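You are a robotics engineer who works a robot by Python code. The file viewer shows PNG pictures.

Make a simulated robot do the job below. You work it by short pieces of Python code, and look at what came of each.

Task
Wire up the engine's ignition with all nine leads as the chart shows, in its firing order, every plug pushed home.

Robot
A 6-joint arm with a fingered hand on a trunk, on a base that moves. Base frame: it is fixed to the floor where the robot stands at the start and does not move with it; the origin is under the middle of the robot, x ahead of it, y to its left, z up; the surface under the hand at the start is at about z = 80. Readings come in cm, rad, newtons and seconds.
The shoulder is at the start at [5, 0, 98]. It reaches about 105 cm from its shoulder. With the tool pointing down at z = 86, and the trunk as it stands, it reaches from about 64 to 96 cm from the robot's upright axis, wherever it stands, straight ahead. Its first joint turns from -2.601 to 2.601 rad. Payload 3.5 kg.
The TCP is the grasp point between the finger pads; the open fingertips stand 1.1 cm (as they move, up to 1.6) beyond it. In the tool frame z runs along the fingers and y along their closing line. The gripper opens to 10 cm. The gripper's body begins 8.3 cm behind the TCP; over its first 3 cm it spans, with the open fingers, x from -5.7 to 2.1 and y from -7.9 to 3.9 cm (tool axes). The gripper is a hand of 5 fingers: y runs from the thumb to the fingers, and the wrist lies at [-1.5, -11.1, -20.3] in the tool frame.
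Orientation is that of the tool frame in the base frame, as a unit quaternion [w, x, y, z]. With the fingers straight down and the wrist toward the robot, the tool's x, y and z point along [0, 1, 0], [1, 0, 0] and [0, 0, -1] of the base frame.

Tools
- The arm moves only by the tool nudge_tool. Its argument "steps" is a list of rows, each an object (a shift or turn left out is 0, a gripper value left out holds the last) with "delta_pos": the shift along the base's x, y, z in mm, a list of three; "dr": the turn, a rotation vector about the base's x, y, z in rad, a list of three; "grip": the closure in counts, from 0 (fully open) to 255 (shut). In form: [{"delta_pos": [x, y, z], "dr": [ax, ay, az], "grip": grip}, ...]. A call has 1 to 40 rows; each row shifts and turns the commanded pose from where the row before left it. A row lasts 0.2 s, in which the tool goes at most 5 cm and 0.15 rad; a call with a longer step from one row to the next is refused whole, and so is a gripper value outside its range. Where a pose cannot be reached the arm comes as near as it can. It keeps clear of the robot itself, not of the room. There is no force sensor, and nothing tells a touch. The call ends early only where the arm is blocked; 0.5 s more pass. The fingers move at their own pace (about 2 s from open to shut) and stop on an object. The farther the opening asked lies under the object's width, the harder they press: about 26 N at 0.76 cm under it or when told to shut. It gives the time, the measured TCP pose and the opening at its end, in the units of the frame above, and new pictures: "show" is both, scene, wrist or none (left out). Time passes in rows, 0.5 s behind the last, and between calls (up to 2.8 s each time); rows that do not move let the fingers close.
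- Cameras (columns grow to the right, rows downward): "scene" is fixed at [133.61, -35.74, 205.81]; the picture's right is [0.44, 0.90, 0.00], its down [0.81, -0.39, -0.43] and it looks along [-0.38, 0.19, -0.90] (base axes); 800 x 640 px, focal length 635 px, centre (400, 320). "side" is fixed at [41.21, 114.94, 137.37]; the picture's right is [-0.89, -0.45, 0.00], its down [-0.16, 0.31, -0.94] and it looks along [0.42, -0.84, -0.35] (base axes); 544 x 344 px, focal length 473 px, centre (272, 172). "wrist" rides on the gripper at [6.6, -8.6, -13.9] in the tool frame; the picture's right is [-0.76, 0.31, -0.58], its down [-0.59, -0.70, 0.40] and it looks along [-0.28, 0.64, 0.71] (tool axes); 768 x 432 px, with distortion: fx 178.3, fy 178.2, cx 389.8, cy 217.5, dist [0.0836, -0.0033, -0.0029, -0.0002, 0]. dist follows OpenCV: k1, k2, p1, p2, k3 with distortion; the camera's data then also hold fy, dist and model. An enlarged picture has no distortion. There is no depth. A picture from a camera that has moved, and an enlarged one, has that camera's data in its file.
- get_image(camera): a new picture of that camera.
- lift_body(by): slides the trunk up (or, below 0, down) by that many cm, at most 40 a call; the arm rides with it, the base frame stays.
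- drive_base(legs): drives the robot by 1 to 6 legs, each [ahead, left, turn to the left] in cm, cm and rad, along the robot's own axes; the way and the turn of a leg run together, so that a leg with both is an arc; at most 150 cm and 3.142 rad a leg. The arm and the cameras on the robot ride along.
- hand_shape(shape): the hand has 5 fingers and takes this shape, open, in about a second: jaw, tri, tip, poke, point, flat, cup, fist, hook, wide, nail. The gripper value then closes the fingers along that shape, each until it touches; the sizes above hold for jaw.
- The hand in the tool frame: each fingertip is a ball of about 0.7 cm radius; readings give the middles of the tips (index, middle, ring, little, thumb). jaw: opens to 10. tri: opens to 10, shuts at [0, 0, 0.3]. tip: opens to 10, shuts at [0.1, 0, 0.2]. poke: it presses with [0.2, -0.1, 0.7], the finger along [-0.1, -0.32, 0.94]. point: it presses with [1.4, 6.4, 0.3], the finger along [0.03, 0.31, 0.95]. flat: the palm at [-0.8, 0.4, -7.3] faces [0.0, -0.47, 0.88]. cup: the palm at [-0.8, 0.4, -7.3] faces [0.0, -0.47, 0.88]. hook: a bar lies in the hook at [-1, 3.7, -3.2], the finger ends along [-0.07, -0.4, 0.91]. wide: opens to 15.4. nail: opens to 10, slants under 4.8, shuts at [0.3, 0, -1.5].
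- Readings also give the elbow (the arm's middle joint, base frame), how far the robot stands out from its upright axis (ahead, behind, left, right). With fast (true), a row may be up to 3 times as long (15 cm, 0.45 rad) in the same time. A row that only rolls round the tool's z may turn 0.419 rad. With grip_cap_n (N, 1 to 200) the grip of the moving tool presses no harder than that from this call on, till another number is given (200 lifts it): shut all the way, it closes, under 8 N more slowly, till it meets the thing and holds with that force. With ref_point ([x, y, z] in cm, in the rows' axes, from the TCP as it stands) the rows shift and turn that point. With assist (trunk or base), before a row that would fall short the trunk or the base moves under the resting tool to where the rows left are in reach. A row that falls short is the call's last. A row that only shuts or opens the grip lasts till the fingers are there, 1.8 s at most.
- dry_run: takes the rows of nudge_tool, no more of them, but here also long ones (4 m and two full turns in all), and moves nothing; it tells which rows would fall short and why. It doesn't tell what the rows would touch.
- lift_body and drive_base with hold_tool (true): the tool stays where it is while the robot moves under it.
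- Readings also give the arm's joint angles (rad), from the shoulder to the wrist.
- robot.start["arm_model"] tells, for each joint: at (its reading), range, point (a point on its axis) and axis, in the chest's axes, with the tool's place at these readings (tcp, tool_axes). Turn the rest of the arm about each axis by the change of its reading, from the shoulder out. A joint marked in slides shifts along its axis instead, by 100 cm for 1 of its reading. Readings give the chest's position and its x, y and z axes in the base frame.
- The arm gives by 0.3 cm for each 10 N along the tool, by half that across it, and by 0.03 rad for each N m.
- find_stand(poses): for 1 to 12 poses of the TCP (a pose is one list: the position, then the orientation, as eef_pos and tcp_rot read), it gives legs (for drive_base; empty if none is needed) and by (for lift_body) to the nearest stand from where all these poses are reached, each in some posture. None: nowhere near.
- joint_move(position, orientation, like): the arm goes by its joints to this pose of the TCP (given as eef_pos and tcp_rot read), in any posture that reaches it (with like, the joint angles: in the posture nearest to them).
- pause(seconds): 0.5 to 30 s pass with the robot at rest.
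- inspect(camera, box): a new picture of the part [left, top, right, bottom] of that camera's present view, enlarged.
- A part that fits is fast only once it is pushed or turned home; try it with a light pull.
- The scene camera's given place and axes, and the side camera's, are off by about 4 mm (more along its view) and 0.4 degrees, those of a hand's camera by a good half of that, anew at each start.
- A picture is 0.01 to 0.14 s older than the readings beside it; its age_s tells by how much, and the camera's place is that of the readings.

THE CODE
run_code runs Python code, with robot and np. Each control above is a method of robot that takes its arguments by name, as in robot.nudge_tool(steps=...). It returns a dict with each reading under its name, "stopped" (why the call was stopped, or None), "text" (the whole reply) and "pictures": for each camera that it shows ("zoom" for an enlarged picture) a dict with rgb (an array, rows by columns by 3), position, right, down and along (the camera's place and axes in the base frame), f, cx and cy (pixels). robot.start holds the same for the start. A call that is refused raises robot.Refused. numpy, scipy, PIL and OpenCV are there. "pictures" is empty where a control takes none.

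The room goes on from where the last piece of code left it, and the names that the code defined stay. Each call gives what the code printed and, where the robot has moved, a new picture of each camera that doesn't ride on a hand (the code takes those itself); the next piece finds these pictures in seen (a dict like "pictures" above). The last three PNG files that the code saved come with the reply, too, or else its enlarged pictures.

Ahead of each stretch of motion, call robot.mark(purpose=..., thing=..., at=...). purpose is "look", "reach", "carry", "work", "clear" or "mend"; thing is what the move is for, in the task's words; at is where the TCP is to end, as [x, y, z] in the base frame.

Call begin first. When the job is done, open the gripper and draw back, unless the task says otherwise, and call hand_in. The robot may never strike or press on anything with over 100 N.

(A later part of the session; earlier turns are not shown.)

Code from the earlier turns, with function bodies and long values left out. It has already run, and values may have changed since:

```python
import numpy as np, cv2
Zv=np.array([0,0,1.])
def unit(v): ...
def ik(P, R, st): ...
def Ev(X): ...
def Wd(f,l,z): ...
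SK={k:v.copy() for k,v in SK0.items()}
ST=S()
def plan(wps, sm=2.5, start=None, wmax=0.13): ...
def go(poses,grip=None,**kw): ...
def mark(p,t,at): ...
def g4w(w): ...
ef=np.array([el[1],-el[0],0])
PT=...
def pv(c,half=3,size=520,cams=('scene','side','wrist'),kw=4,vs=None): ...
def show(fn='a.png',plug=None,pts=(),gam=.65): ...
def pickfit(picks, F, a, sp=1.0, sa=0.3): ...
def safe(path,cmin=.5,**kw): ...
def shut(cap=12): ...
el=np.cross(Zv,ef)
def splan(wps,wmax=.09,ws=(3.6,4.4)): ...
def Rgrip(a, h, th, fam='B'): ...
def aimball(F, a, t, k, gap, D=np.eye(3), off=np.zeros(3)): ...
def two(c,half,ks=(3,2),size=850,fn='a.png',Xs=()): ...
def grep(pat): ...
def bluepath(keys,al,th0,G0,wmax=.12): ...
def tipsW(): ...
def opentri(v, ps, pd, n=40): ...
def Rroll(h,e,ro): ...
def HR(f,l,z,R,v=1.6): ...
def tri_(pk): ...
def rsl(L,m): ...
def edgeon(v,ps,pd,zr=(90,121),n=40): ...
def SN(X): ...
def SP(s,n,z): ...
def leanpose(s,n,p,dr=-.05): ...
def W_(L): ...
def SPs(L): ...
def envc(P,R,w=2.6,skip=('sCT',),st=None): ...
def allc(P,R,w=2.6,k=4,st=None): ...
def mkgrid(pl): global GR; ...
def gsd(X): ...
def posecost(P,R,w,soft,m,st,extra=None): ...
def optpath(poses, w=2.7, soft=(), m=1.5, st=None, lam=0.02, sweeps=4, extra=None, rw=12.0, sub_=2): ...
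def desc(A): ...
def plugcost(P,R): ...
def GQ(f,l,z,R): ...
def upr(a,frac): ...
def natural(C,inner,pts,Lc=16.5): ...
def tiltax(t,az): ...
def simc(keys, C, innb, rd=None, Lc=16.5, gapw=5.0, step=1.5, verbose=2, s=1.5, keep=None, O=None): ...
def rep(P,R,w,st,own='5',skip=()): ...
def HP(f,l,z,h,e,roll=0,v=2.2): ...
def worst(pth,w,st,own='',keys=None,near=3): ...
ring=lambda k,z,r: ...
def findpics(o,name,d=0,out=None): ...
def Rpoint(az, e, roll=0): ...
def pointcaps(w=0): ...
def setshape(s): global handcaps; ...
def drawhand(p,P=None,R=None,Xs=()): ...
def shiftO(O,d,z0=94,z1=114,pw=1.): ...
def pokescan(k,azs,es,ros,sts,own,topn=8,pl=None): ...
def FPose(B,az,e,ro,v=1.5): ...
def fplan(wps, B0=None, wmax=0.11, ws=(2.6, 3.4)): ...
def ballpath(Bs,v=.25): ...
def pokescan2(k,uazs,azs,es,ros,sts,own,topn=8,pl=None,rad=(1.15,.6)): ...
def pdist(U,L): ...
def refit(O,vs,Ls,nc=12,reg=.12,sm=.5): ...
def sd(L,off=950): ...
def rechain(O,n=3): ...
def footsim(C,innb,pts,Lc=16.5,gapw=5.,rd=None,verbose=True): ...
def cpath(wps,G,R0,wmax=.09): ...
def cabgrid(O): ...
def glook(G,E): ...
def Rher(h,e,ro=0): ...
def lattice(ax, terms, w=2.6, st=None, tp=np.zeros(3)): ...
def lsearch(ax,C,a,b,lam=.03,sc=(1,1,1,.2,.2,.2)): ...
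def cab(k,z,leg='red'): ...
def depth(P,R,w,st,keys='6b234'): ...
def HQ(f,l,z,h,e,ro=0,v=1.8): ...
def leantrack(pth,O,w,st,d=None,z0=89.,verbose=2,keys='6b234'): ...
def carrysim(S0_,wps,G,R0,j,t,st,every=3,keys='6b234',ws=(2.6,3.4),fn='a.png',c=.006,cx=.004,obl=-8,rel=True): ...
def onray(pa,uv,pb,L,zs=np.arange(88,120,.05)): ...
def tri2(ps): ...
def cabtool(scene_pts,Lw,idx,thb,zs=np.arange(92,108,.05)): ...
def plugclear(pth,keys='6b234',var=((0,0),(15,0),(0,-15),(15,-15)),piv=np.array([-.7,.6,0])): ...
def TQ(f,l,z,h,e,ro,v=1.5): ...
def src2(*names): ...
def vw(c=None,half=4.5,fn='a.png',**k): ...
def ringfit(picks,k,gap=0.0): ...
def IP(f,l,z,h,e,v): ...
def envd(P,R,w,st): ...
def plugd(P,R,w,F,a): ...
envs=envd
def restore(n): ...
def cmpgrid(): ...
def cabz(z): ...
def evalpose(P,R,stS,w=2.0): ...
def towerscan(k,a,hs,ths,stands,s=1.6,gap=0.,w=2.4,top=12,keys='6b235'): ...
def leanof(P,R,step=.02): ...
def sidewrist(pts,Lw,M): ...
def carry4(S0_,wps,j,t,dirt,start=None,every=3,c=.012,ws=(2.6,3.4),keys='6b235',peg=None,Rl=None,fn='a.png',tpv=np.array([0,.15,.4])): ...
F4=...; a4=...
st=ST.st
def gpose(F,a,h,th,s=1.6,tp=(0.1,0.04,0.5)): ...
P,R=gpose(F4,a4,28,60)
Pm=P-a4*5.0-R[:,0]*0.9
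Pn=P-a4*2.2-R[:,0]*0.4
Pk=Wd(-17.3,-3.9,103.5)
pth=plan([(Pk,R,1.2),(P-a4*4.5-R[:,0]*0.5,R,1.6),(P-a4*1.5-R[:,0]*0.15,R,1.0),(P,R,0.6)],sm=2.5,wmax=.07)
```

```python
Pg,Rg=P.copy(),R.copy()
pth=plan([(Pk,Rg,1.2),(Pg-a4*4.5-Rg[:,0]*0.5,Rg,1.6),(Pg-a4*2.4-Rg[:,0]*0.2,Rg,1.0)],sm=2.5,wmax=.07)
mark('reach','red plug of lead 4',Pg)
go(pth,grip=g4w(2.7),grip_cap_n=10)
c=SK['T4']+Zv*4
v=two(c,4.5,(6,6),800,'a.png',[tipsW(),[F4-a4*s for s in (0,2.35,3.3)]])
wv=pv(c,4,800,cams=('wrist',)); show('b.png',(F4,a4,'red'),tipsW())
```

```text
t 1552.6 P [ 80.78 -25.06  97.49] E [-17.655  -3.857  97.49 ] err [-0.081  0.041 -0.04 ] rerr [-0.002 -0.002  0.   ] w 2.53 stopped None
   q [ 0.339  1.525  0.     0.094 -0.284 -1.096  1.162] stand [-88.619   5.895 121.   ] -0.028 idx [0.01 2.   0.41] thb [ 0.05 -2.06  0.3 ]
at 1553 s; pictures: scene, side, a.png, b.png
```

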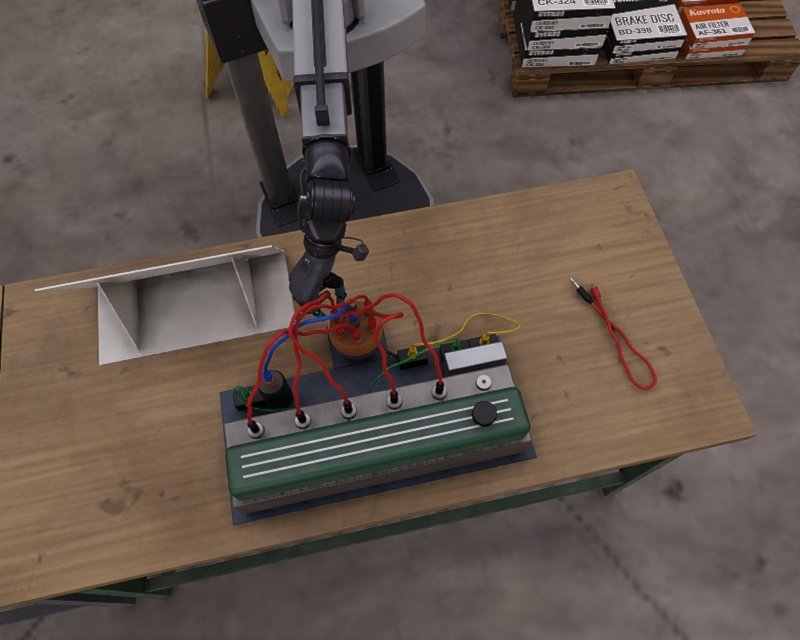

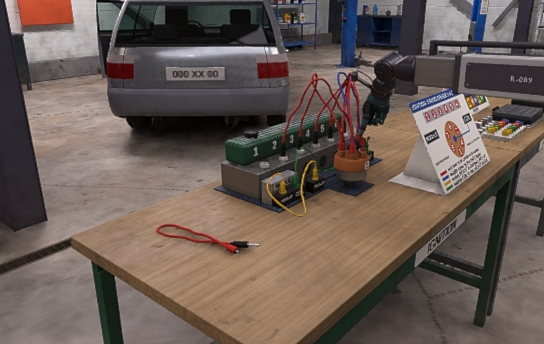

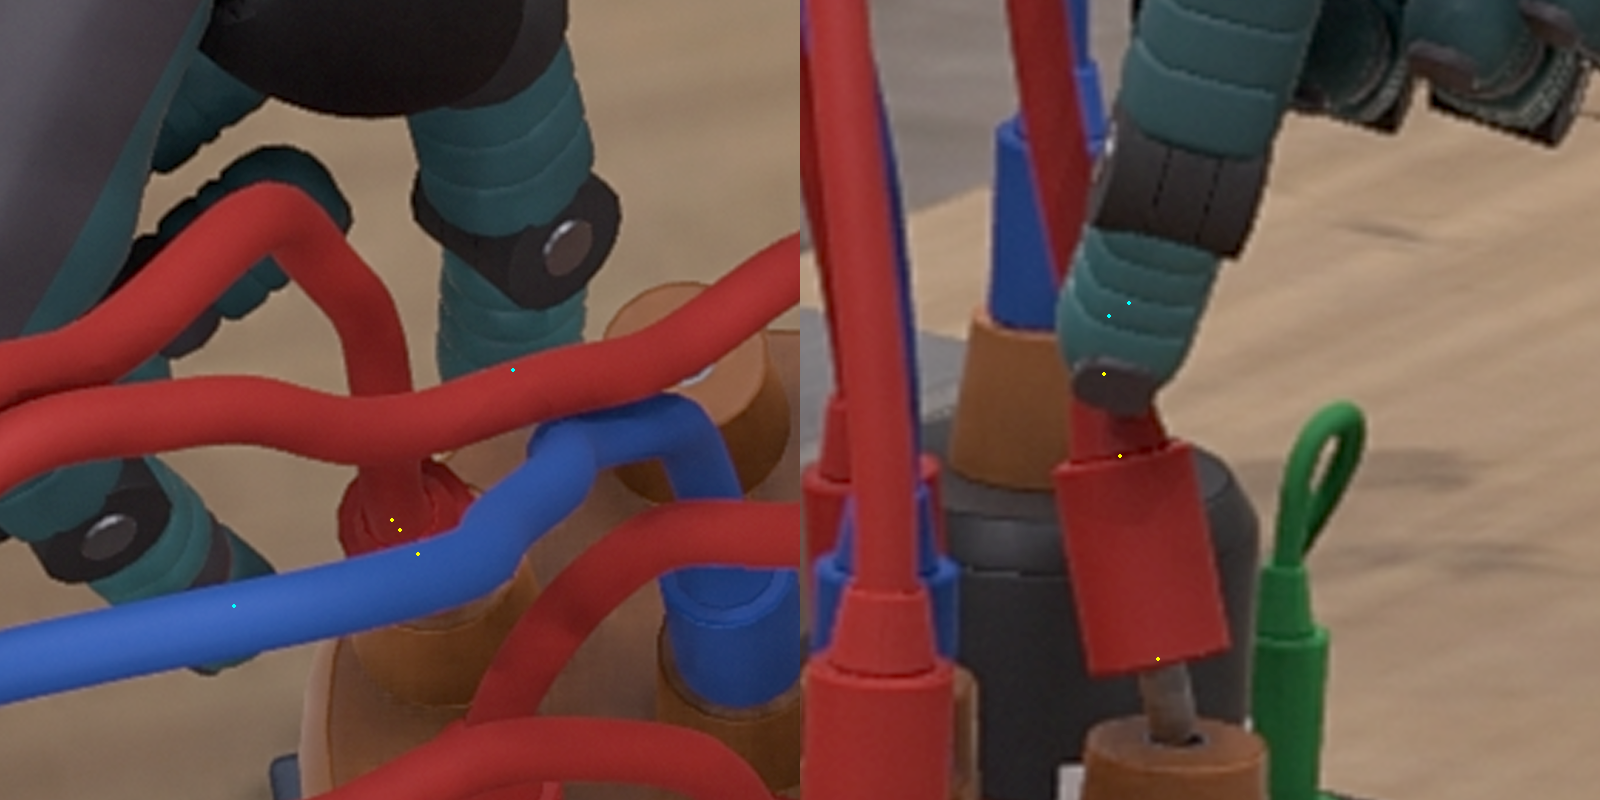

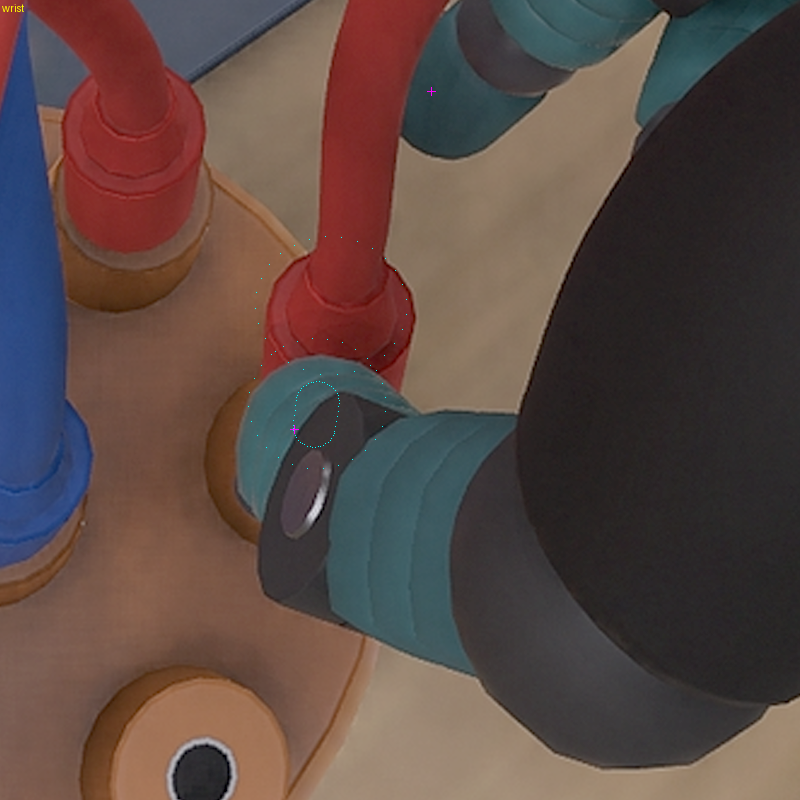

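```python
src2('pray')
wv0=ST.pv[0]
ST.pv=v+[wv0]; ST.pvs=800
X,a_=ringfit([(411,513),(800+327,457)],'T4',0.15)
X2,a2_=ringfit([(411,513),(800+327,457),(1600+340,314)],'T4',0.15)
print(Ev(F4-a4*2.35), Ev(tri2([(235,608),(800+310,318)])))
print([Ev(t)[0].round(2) for t in tipsW()])
```

```text
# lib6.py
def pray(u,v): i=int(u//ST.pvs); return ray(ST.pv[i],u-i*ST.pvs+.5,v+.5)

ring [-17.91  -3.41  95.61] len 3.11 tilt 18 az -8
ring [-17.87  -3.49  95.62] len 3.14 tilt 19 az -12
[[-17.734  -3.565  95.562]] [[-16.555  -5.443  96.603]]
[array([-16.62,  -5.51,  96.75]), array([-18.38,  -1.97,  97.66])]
at 1553 s; pictures: none, as the robot has not moved
```

```python
Xr=(X+X2)/2; a4=unit(SK['T4']+Zv*0.2-Xr); F4=Xr+a4*2.35
Pg,Rg=gpose(F4,a4,28,60,1.6,(0.08,0.0,0.5))
pth=plan([(Pg,Rg,0.7)],sm=2.0,wmax=.07)
print([plugd(P_,R_,2.55,F4,a4) for P_,R_ in pth],envs(Pg,Rg,2.55,st))
go(pth)
c=SK['T4']+Zv*2.5
v=two(c,3.5,(6,6),800,'a.png',[tipsW(),[F4-a4*s for s in (0,1.6,2.35,3.3)]])
wv=pv(c,3.5,800,cams=('wrist',)); show('b.png',(F4,a4,'red'),tipsW())
```

```text
[(0.5, 'thb'), (0.4, 'thb'), (0.42, 'thb'), (0.45, 'idx'), (0.42, 'idx'), (0.41, 'idx')] 1.2 thb
t 1554.3 P [ 79.98 -24.64  95.26] E [-18.531  -3.636  95.26 ] err [-0.266  0.008 -0.098] rerr [-0.006 -0.002  0.001] w 2.53 stopped None
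   q [ 0.335  1.485  0.     0.087 -0.291 -1.059  1.178] stand [-88.628   5.892 121.   ] -0.028 idx [0.01 2.   0.41] thb [ 0.05 -2.06  0.3 ]
at 1554 s; pictures: scene, side, a.png, b.png
```

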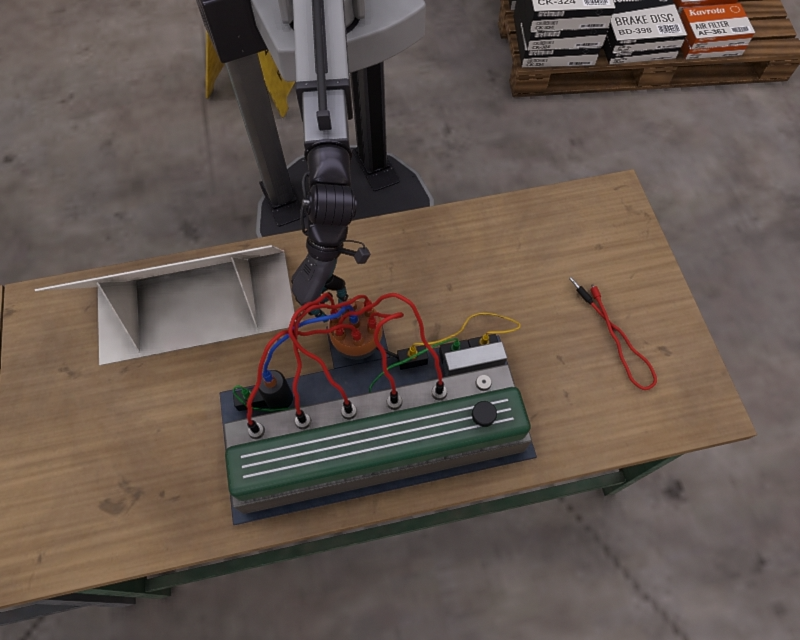

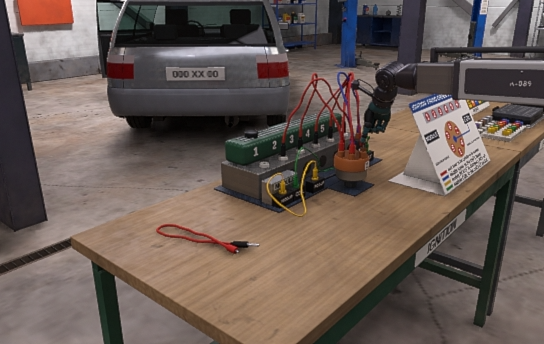

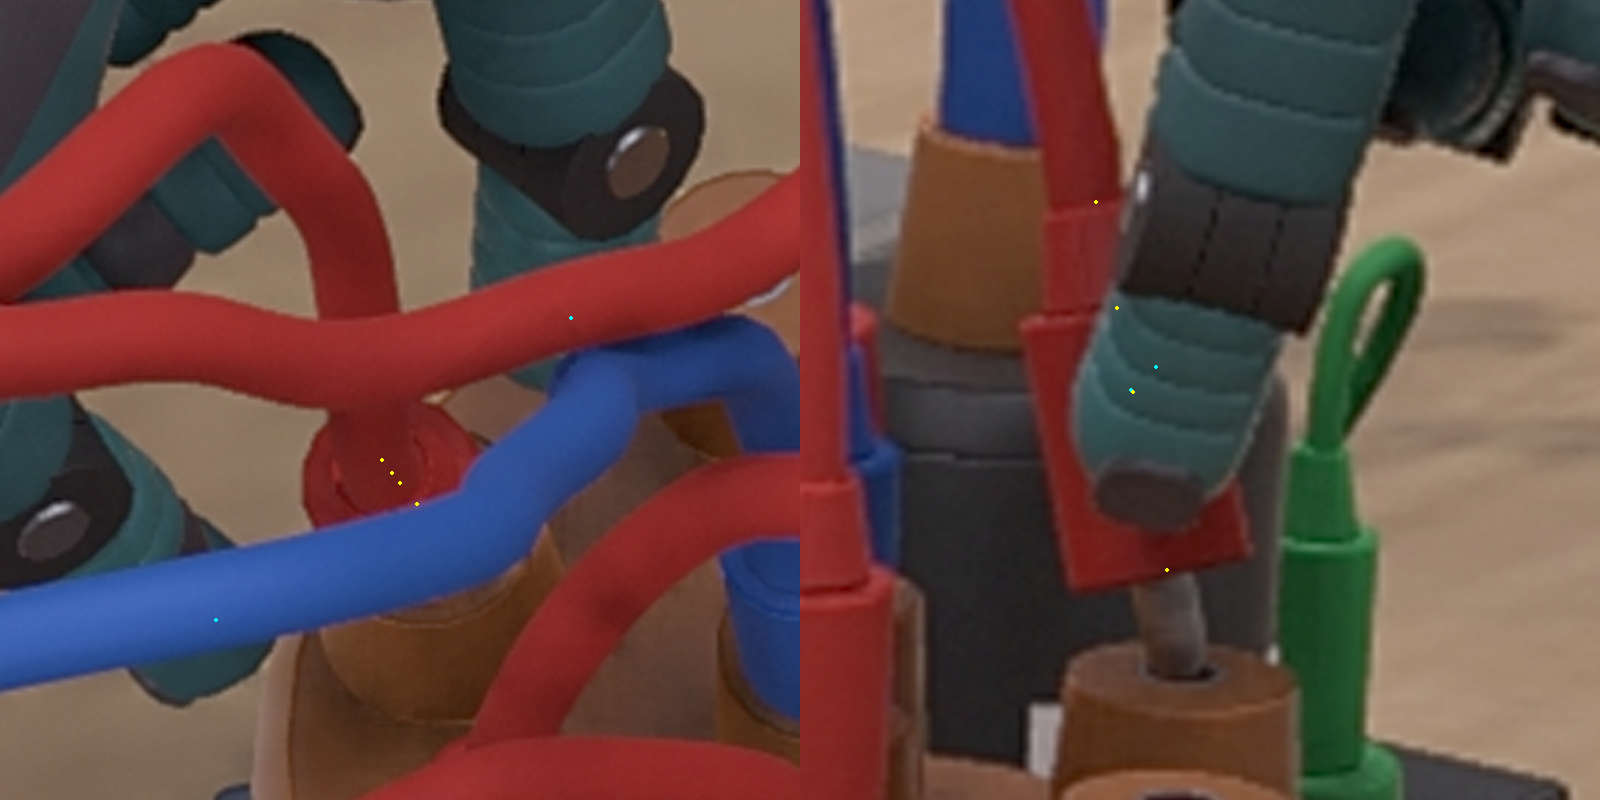

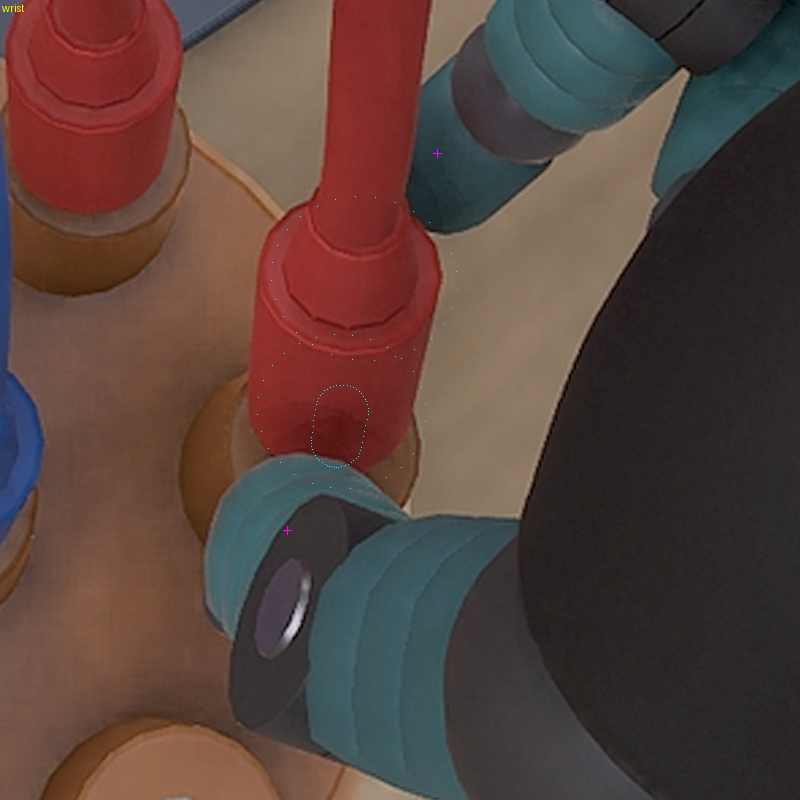

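```python
n_=Rg@np.array([np.sin(np.radians(60)),0,np.cos(np.radians(60))])
go([(Pg+n_*0.16-a4*0.06,Rg),(Pg+n_*0.3-a4*0.12,Rg)])
v=two(c,3.5,(6,6),800,'a.png',[tipsW(),[F4-a4*s for s in (0,1.6,2.35,3.3)]])
wv=pv(c,3.5,800,cams=('wrist',)); show('b.png',(F4,a4,'red'),tipsW())
```

```text
t 1555.1 P [ 80.47 -24.56  95.28] E [-18.074  -3.444  95.28 ] err [-0.091  0.023 -0.115] rerr [-0.006 -0.002  0.001] w 2.53 stopped None
   q [ 0.332  1.487  0.     0.091 -0.293 -1.063  1.182] stand [-88.619   5.895 121.   ] -0.028 idx [0.01 2.   0.41] thb [ 0.05 -2.06  0.3 ]
at 1555 s; pictures: scene, side, a.png, b.png
```

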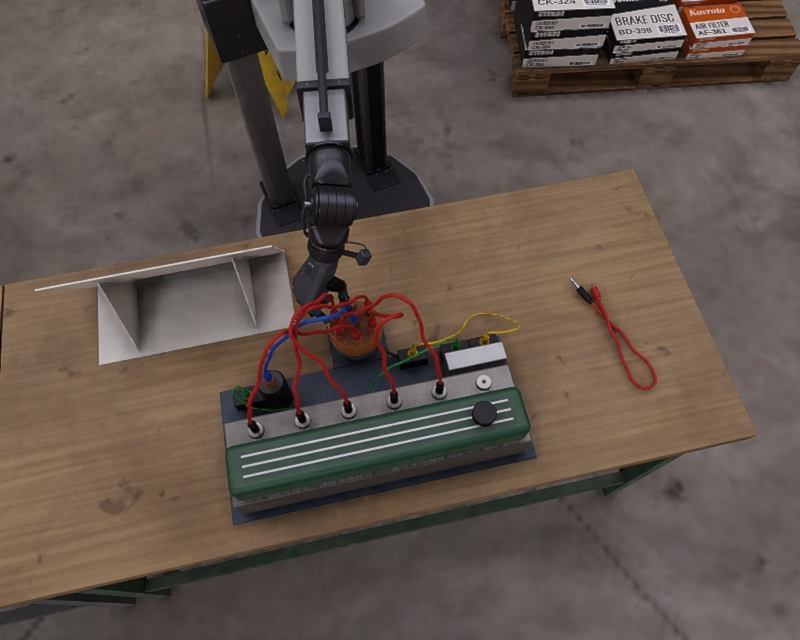

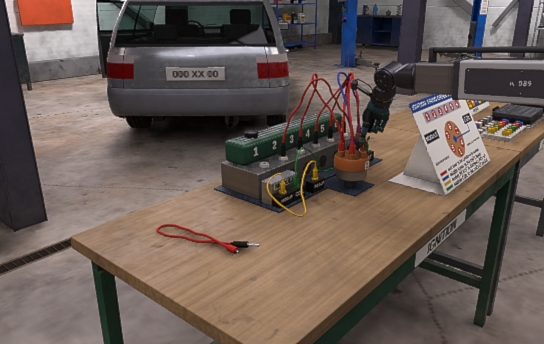

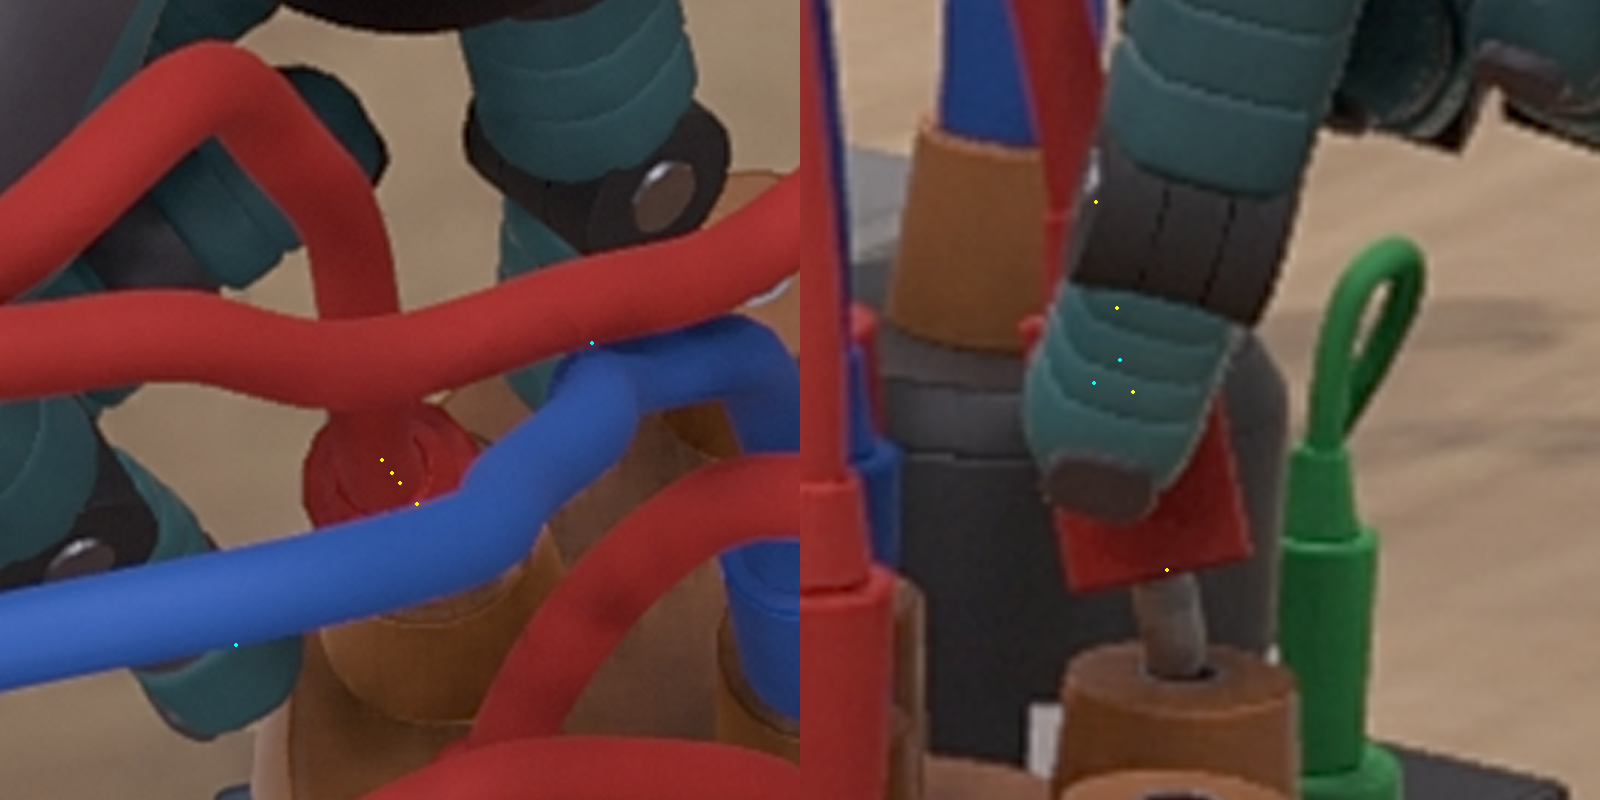

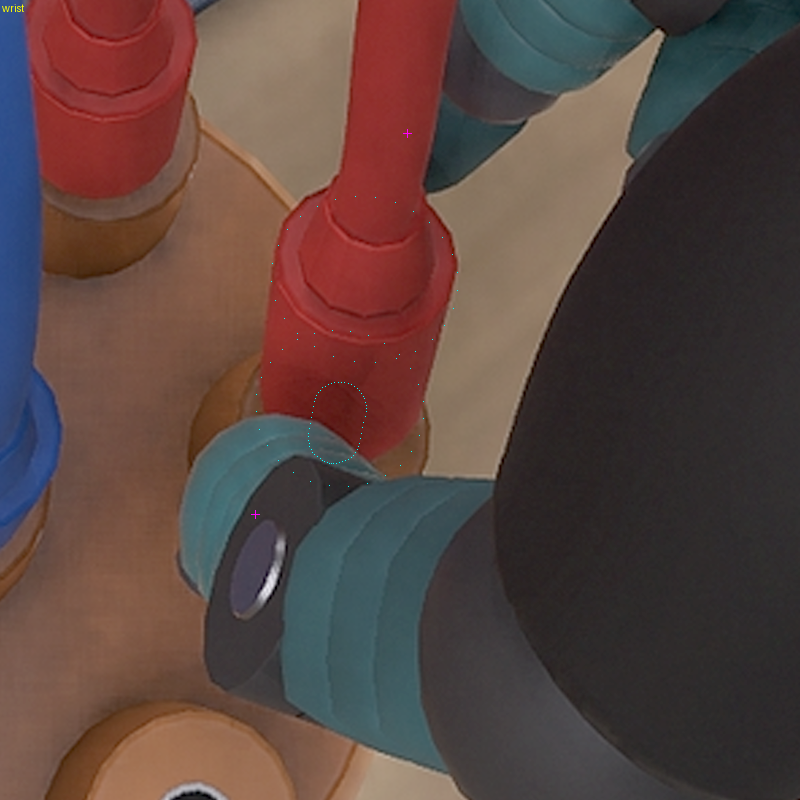

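```python
shut(10)
v=two(c,3.5,(6,6),800,'a.png',[tipsW(),[F4-a4*s for s in (0,1.6,2.35,3.3)]])
wv=pv(c,3.5,800,cams=('wrist',)); show('b.png',(F4,a4,'red'),tipsW())
```

```text
t 1557.2 P [ 80.46 -24.52  95.31] E [-18.093  -3.407  95.31 ] err [-0.101  0.063 -0.085] rerr [-0.006 -0.002  0.001] w 1.96 stopped None
   q [ 0.332  1.487  0.     0.091 -0.291 -1.063  1.182] stand [-88.631   5.902 121.   ] -0.028 idx [0.11 1.52 0.3 ] thb [-0.01 -1.06  0.24]
at 1557 s; pictures: scene, side, a.png, b.png
```

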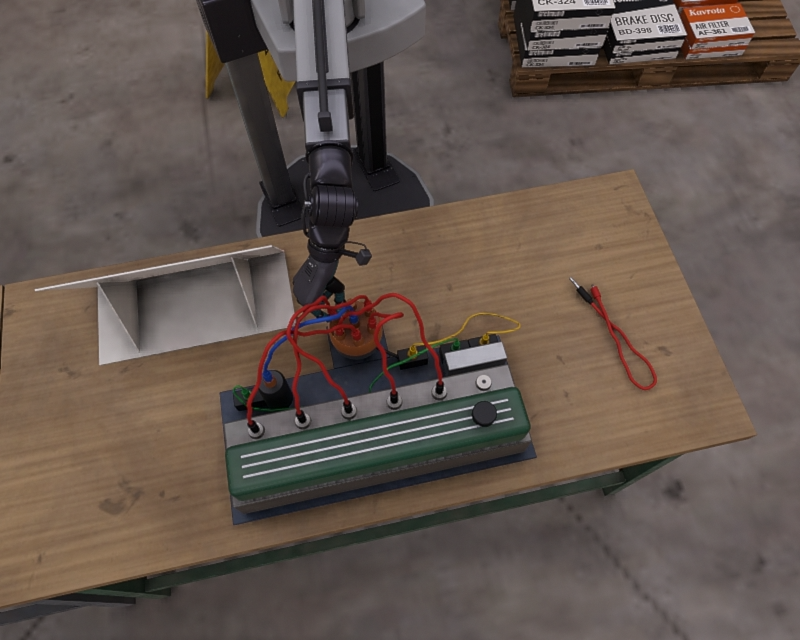

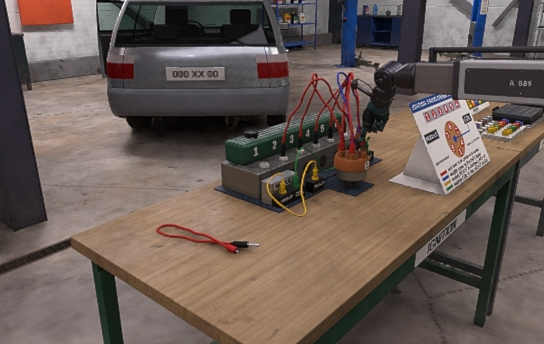

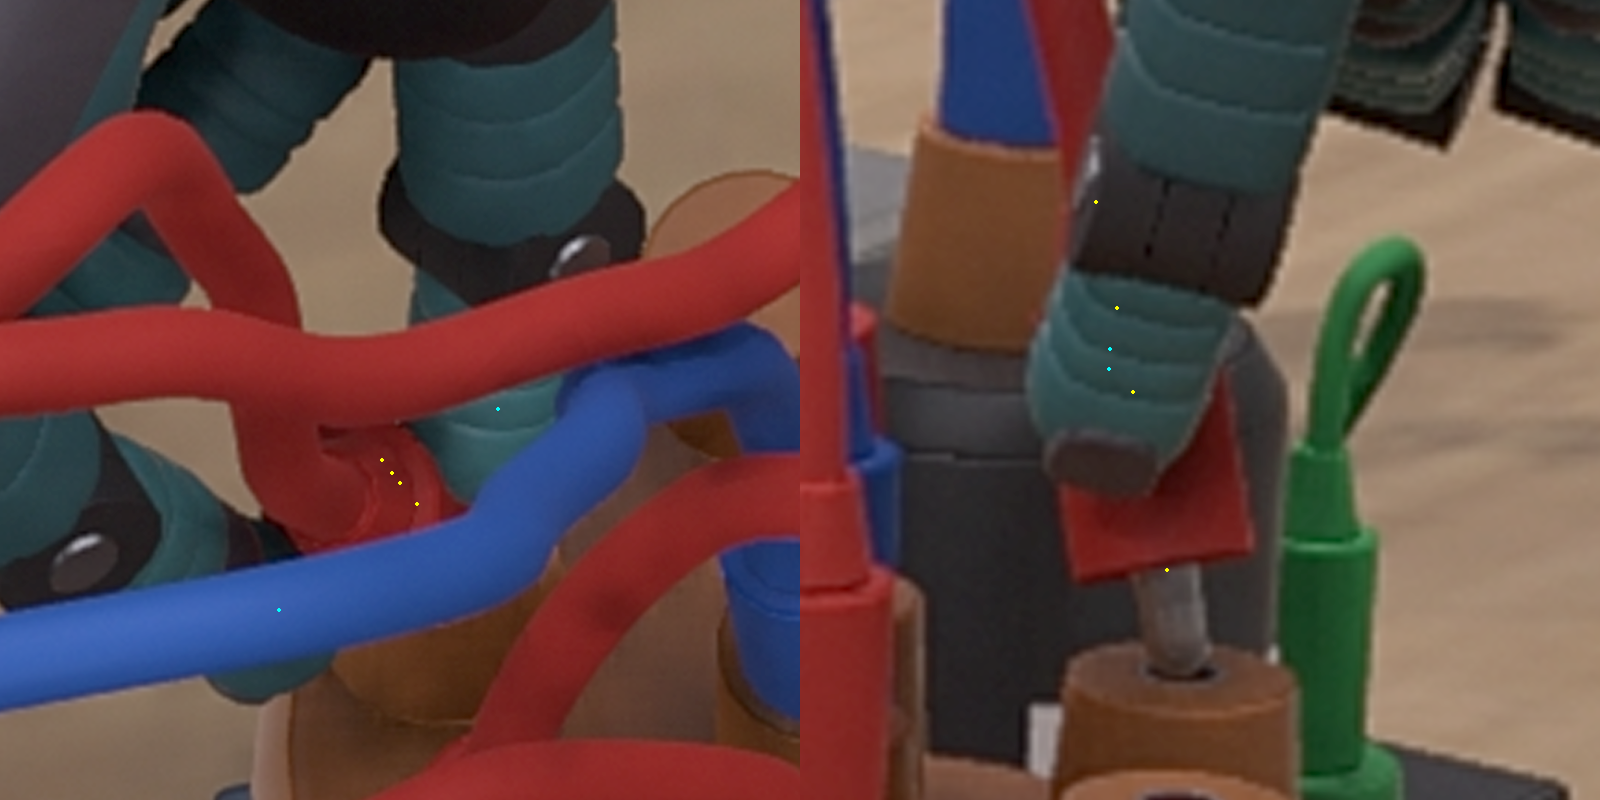

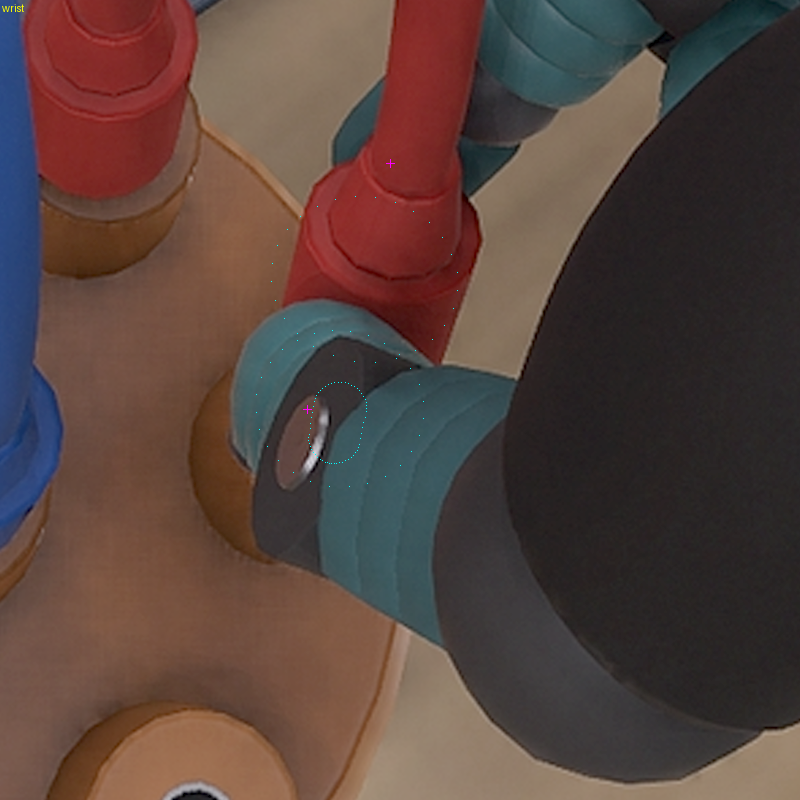

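```python
wv0=ST.pv[0]; ST.pv=v+[wv0]; ST.pvs=800
Fn,an=pickfit([(-2.35,352,497),(-2.35,1600+394,238),(0,800+363,563),(0.7,800+380,648),(-3.3,1600+412,160)],F4,a4)
print(Ev(Fn),Ev(Fn+an*.7)-Ev(SK['T4']),'tilt %.0f az %.0f'%(np.degrees(np.arccos(-an[2])),np.degrees(np.arctan2(-an@el,-an@ef))))
print('tool',ST.Rc.T@(Fn-an*1.6-ST.Pc),ST.Rc.T@an)
show('a.png',(Fn,an,'red'),[SK['T4']])
```

```text
resid [0.07, 0.06, 0.03, 0.06, 0.04]
[[-18.674  -3.237  93.46 ]] [[-0.078  0.231  0.345]] tilt 29 az -36
tool [-0.285  0.29   0.426] [-0.462 -0.242  0.853]
at 1557 s; pictures: none, as the robot has not moved
```

View /tmp/a.png

```text
The path /tmp/a.png does not exist. Please provide a valid path.
```

```python
import os; print(os.getcwd(),PT['red'])
ST.pv=[v[0],v[1]]; show('c.png',(Fn,an,'red'),[SK['T4']])
ST.pv=[wv0]; show('d.png',(Fn,an,'red'),[SK['T4']])
ST.pv=v+[wv0]
```

```text
/workdir/runs/start0 {'rb': 0.8, 'Lb': 2.45, 'rp': 0.25, 'Lp': 0.95, 'rr': 0.6, 'rc': 0.35}
at 1557 s; pictures: c.png, d.png
```

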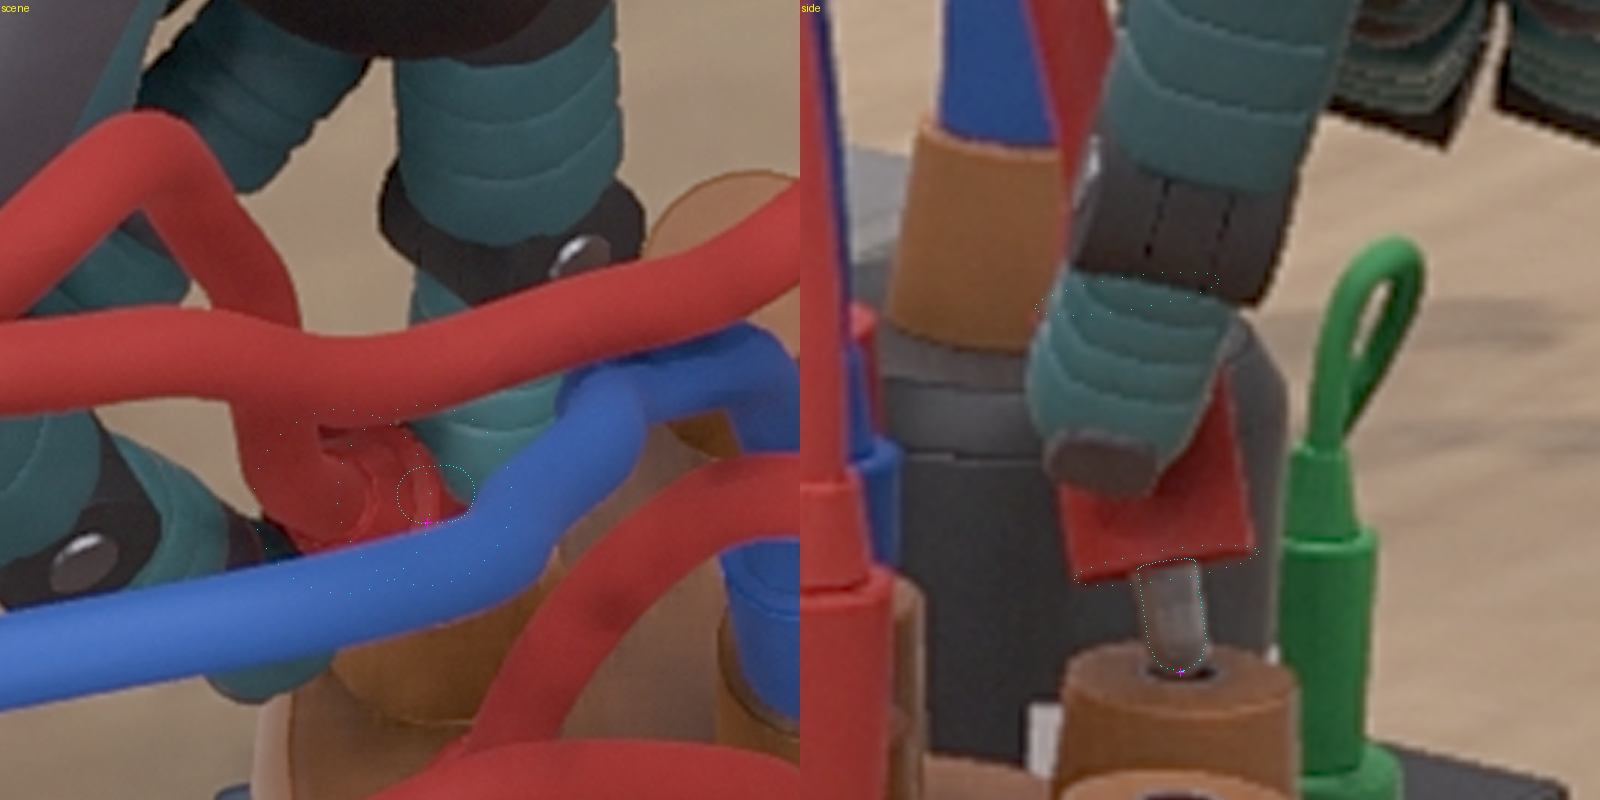

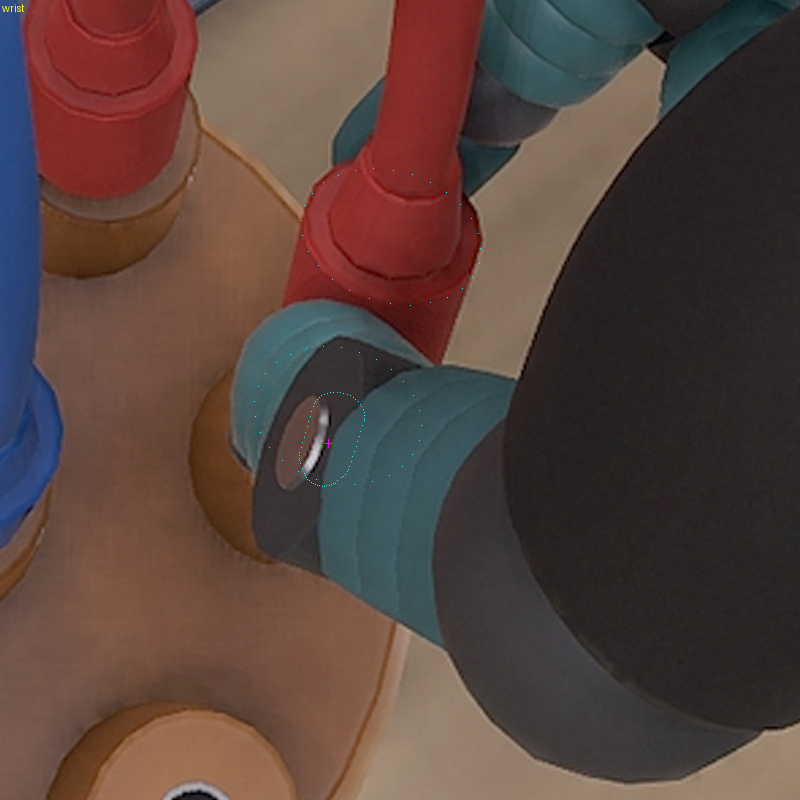

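```python
Xr=Fn-an*2.35; B=SK['T4']+Zv*.22+el*0.05
a4=unit(B-Xr); F4=B-a4*0.7
print(Ev(Xr),np.linalg.norm(B-Xr),'tilt %.0f az %.0f'%(np.degrees(np.arccos(-a4[2])),np.degrees(np.arctan2(-a4@el,-a4@ef))),ST.Rc.T@a4)
pth=[aimball(F4,a4,'red','T4',g,upr(a4,fr)) for g,fr in ((-.07,.06),(-.11,.16),(-.14,.28),(-.17,.42),(-.2,.56),(-.23,.7),(-.26,.82),(-.29,.93),(-.3,1.0))]
for P_,R_ in pth: print(Ev(P_)[0].round(2),envs(P_,R_,1.5,st))
print(worst(pth,1.5,st,keys=['5','b','2','6']))
Pe,Re=pth[-1]; print(envs(Pe-Zv*1.0,Re,1.5,st),envs(Pe-Zv*.65,Re,2.8,st),ik(Pe,Re,st)[0])
```

```text
[[-17.75   -3.897  95.518]] 3.0862342013763597 tilt 25 az -31 [-0.467 -0.168  0.868]
[-18.04  -3.46  95.38] 1.0 idx
[-18.14  -3.4   95.37] 1.0 idx
[-18.27  -3.32  95.37] 1.1 thb
[-18.41  -3.24  95.37] 1.1 thb
[-18.56  -3.15  95.36] 1.1 thb
[-18.71  -3.06  95.34] 1.2 thb
[-18.83  -2.98  95.3 ] 1.2 thb
[-18.95  -2.91  95.26] 1.3 thb
[-19.02  -2.87  95.25] 1.3 thb
{'5': (3.1, 'thb', 7), 'b': (1.5, 'thb', 0), '2': (1.9, 'idx', 1), '6': (4.8, 'thb', 0)}
0.7 thb 0.7 thb [ 0.257  1.354  0.     0.019 -0.787 -0.658  1.651]
at 1557 s; pictures: none, as the robot has not moved
```

```python
mark('work','red plug of lead 4 into tower 4',Pe-Zv*0.6)
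go(pth[:5],grip_cap_n=12)
Fm=ST.Pc+ST.Rc@ST.Ft; am=ST.Rc@ST.at
v=two(c,3.5,(6,6),800,'a.png',[tipsW(),[Fm-am*s for s in (-.7,0,1.6,2.35,3.3)]])
wv=pv(c,3.5,800,cams=('wrist',)); show('b.png',(Fm,am,'red'),tipsW())
```

```text
t 1558.7 P [ 80.03 -24.17  95.3 ] E [-18.593  -3.168  95.3  ] err [-0.039 -0.012 -0.058] rerr [-0.002  0.002  0.003] w 1.27 stopped None
   q [ 0.293  1.424  0.     0.045 -0.499 -0.822  1.37 ] stand [-88.654   6.041 121.11 ] -0.028 idx [0.1  1.57 0.35] thb [ 0.05 -0.95  0.12]
at 1559 s; pictures: scene, side, a.png, b.png
```

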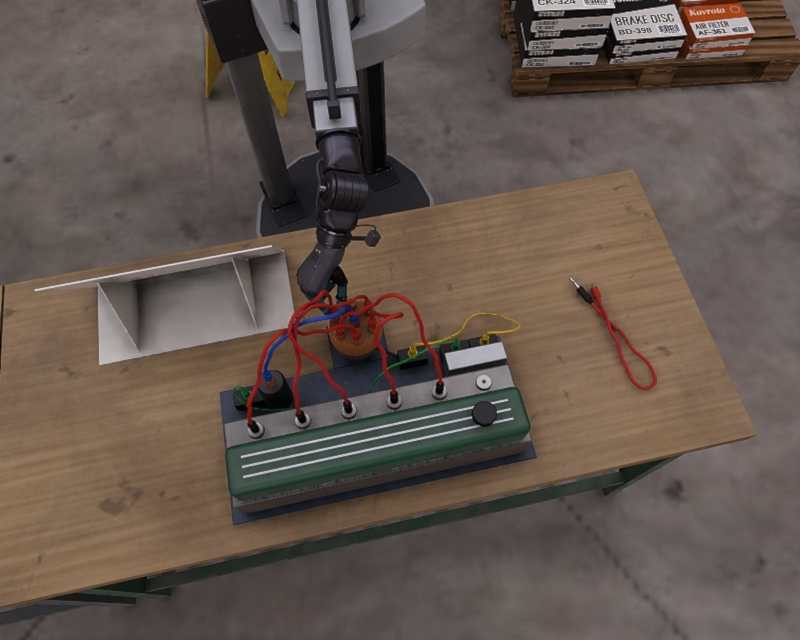

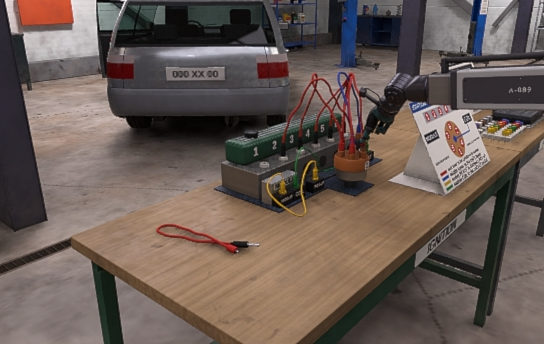

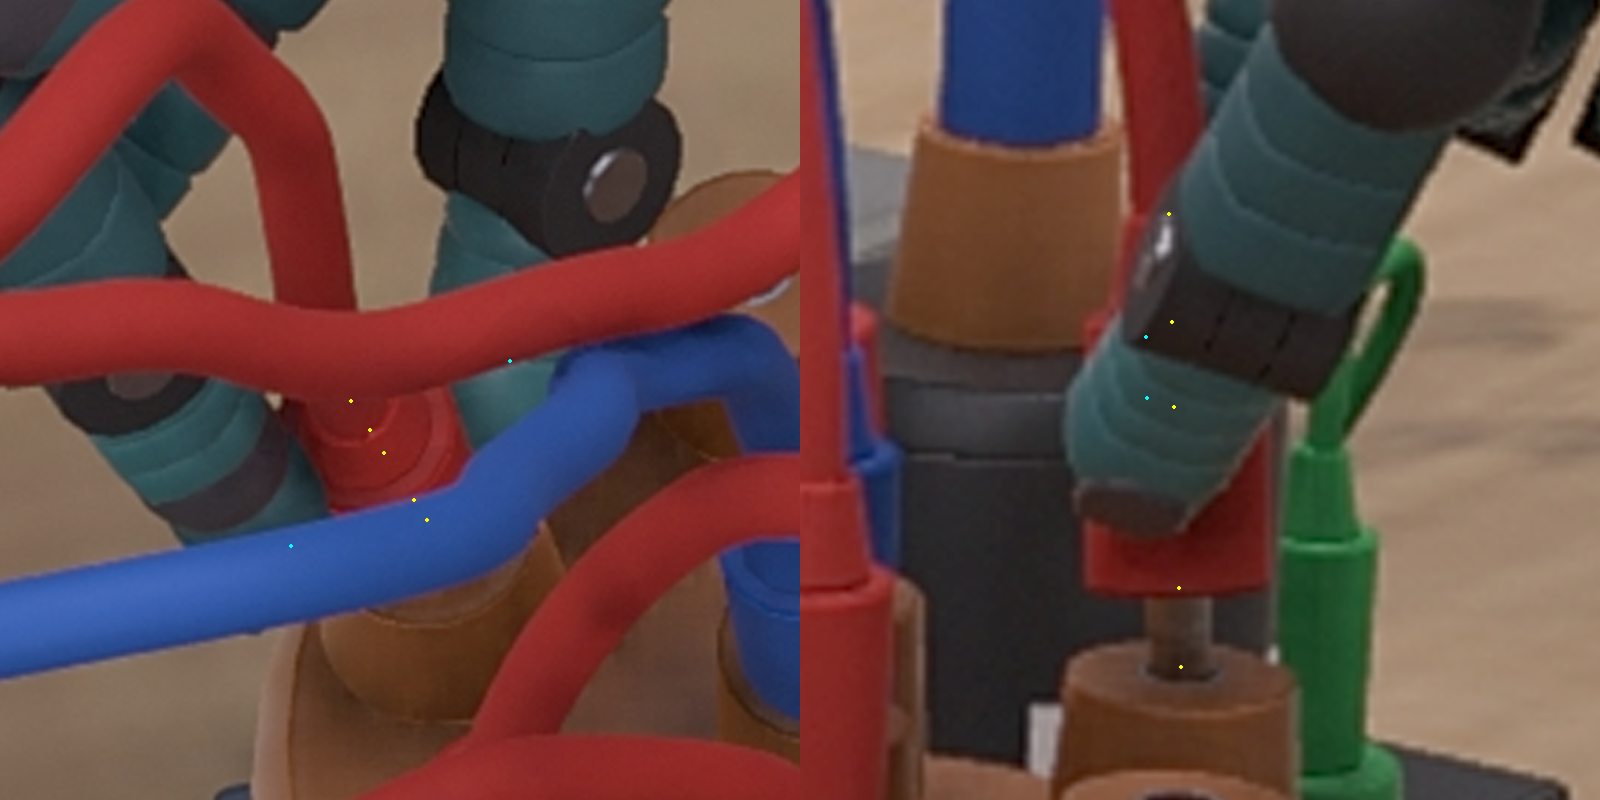

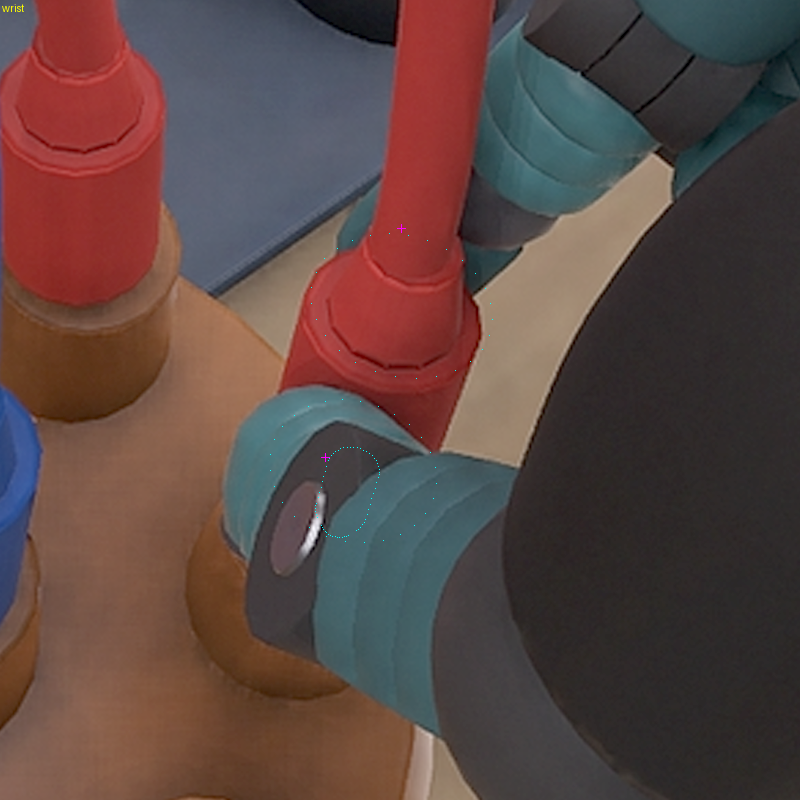

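```python
go(pth[5:]+[(Pe-Zv*.12,Re)],grip_cap_n=18)
Fm=ST.Pc+ST.Rc@ST.Ft; am=ST.Rc@ST.at
v=two(c,3.5,(6,6),800,'a.png',[tipsW(),[Fm-am*s for s in (-.7,0,1.6,2.35,3.3)]])
wv=pv(c,3.5,800,cams=('wrist',)); show('b.png',(Fm,am,'red'),tipsW())
```

```text
t 1560.0 P [ 79.47 -23.67  95.27] E [-19.254  -2.812  95.27 ] err [-0.214  0.108  0.145] rerr [0.005 0.003 0.001] w 0.65 stopped None
   q [ 0.26   1.353  0.     0.017 -0.778 -0.656  1.641] stand [-88.683   6.075 121.11 ] -0.028 idx [0.09 1.24 0.25] thb [ 0.06 -1.04  0.35]
at 1560 s; pictures: scene, side, a.png, b.png
```

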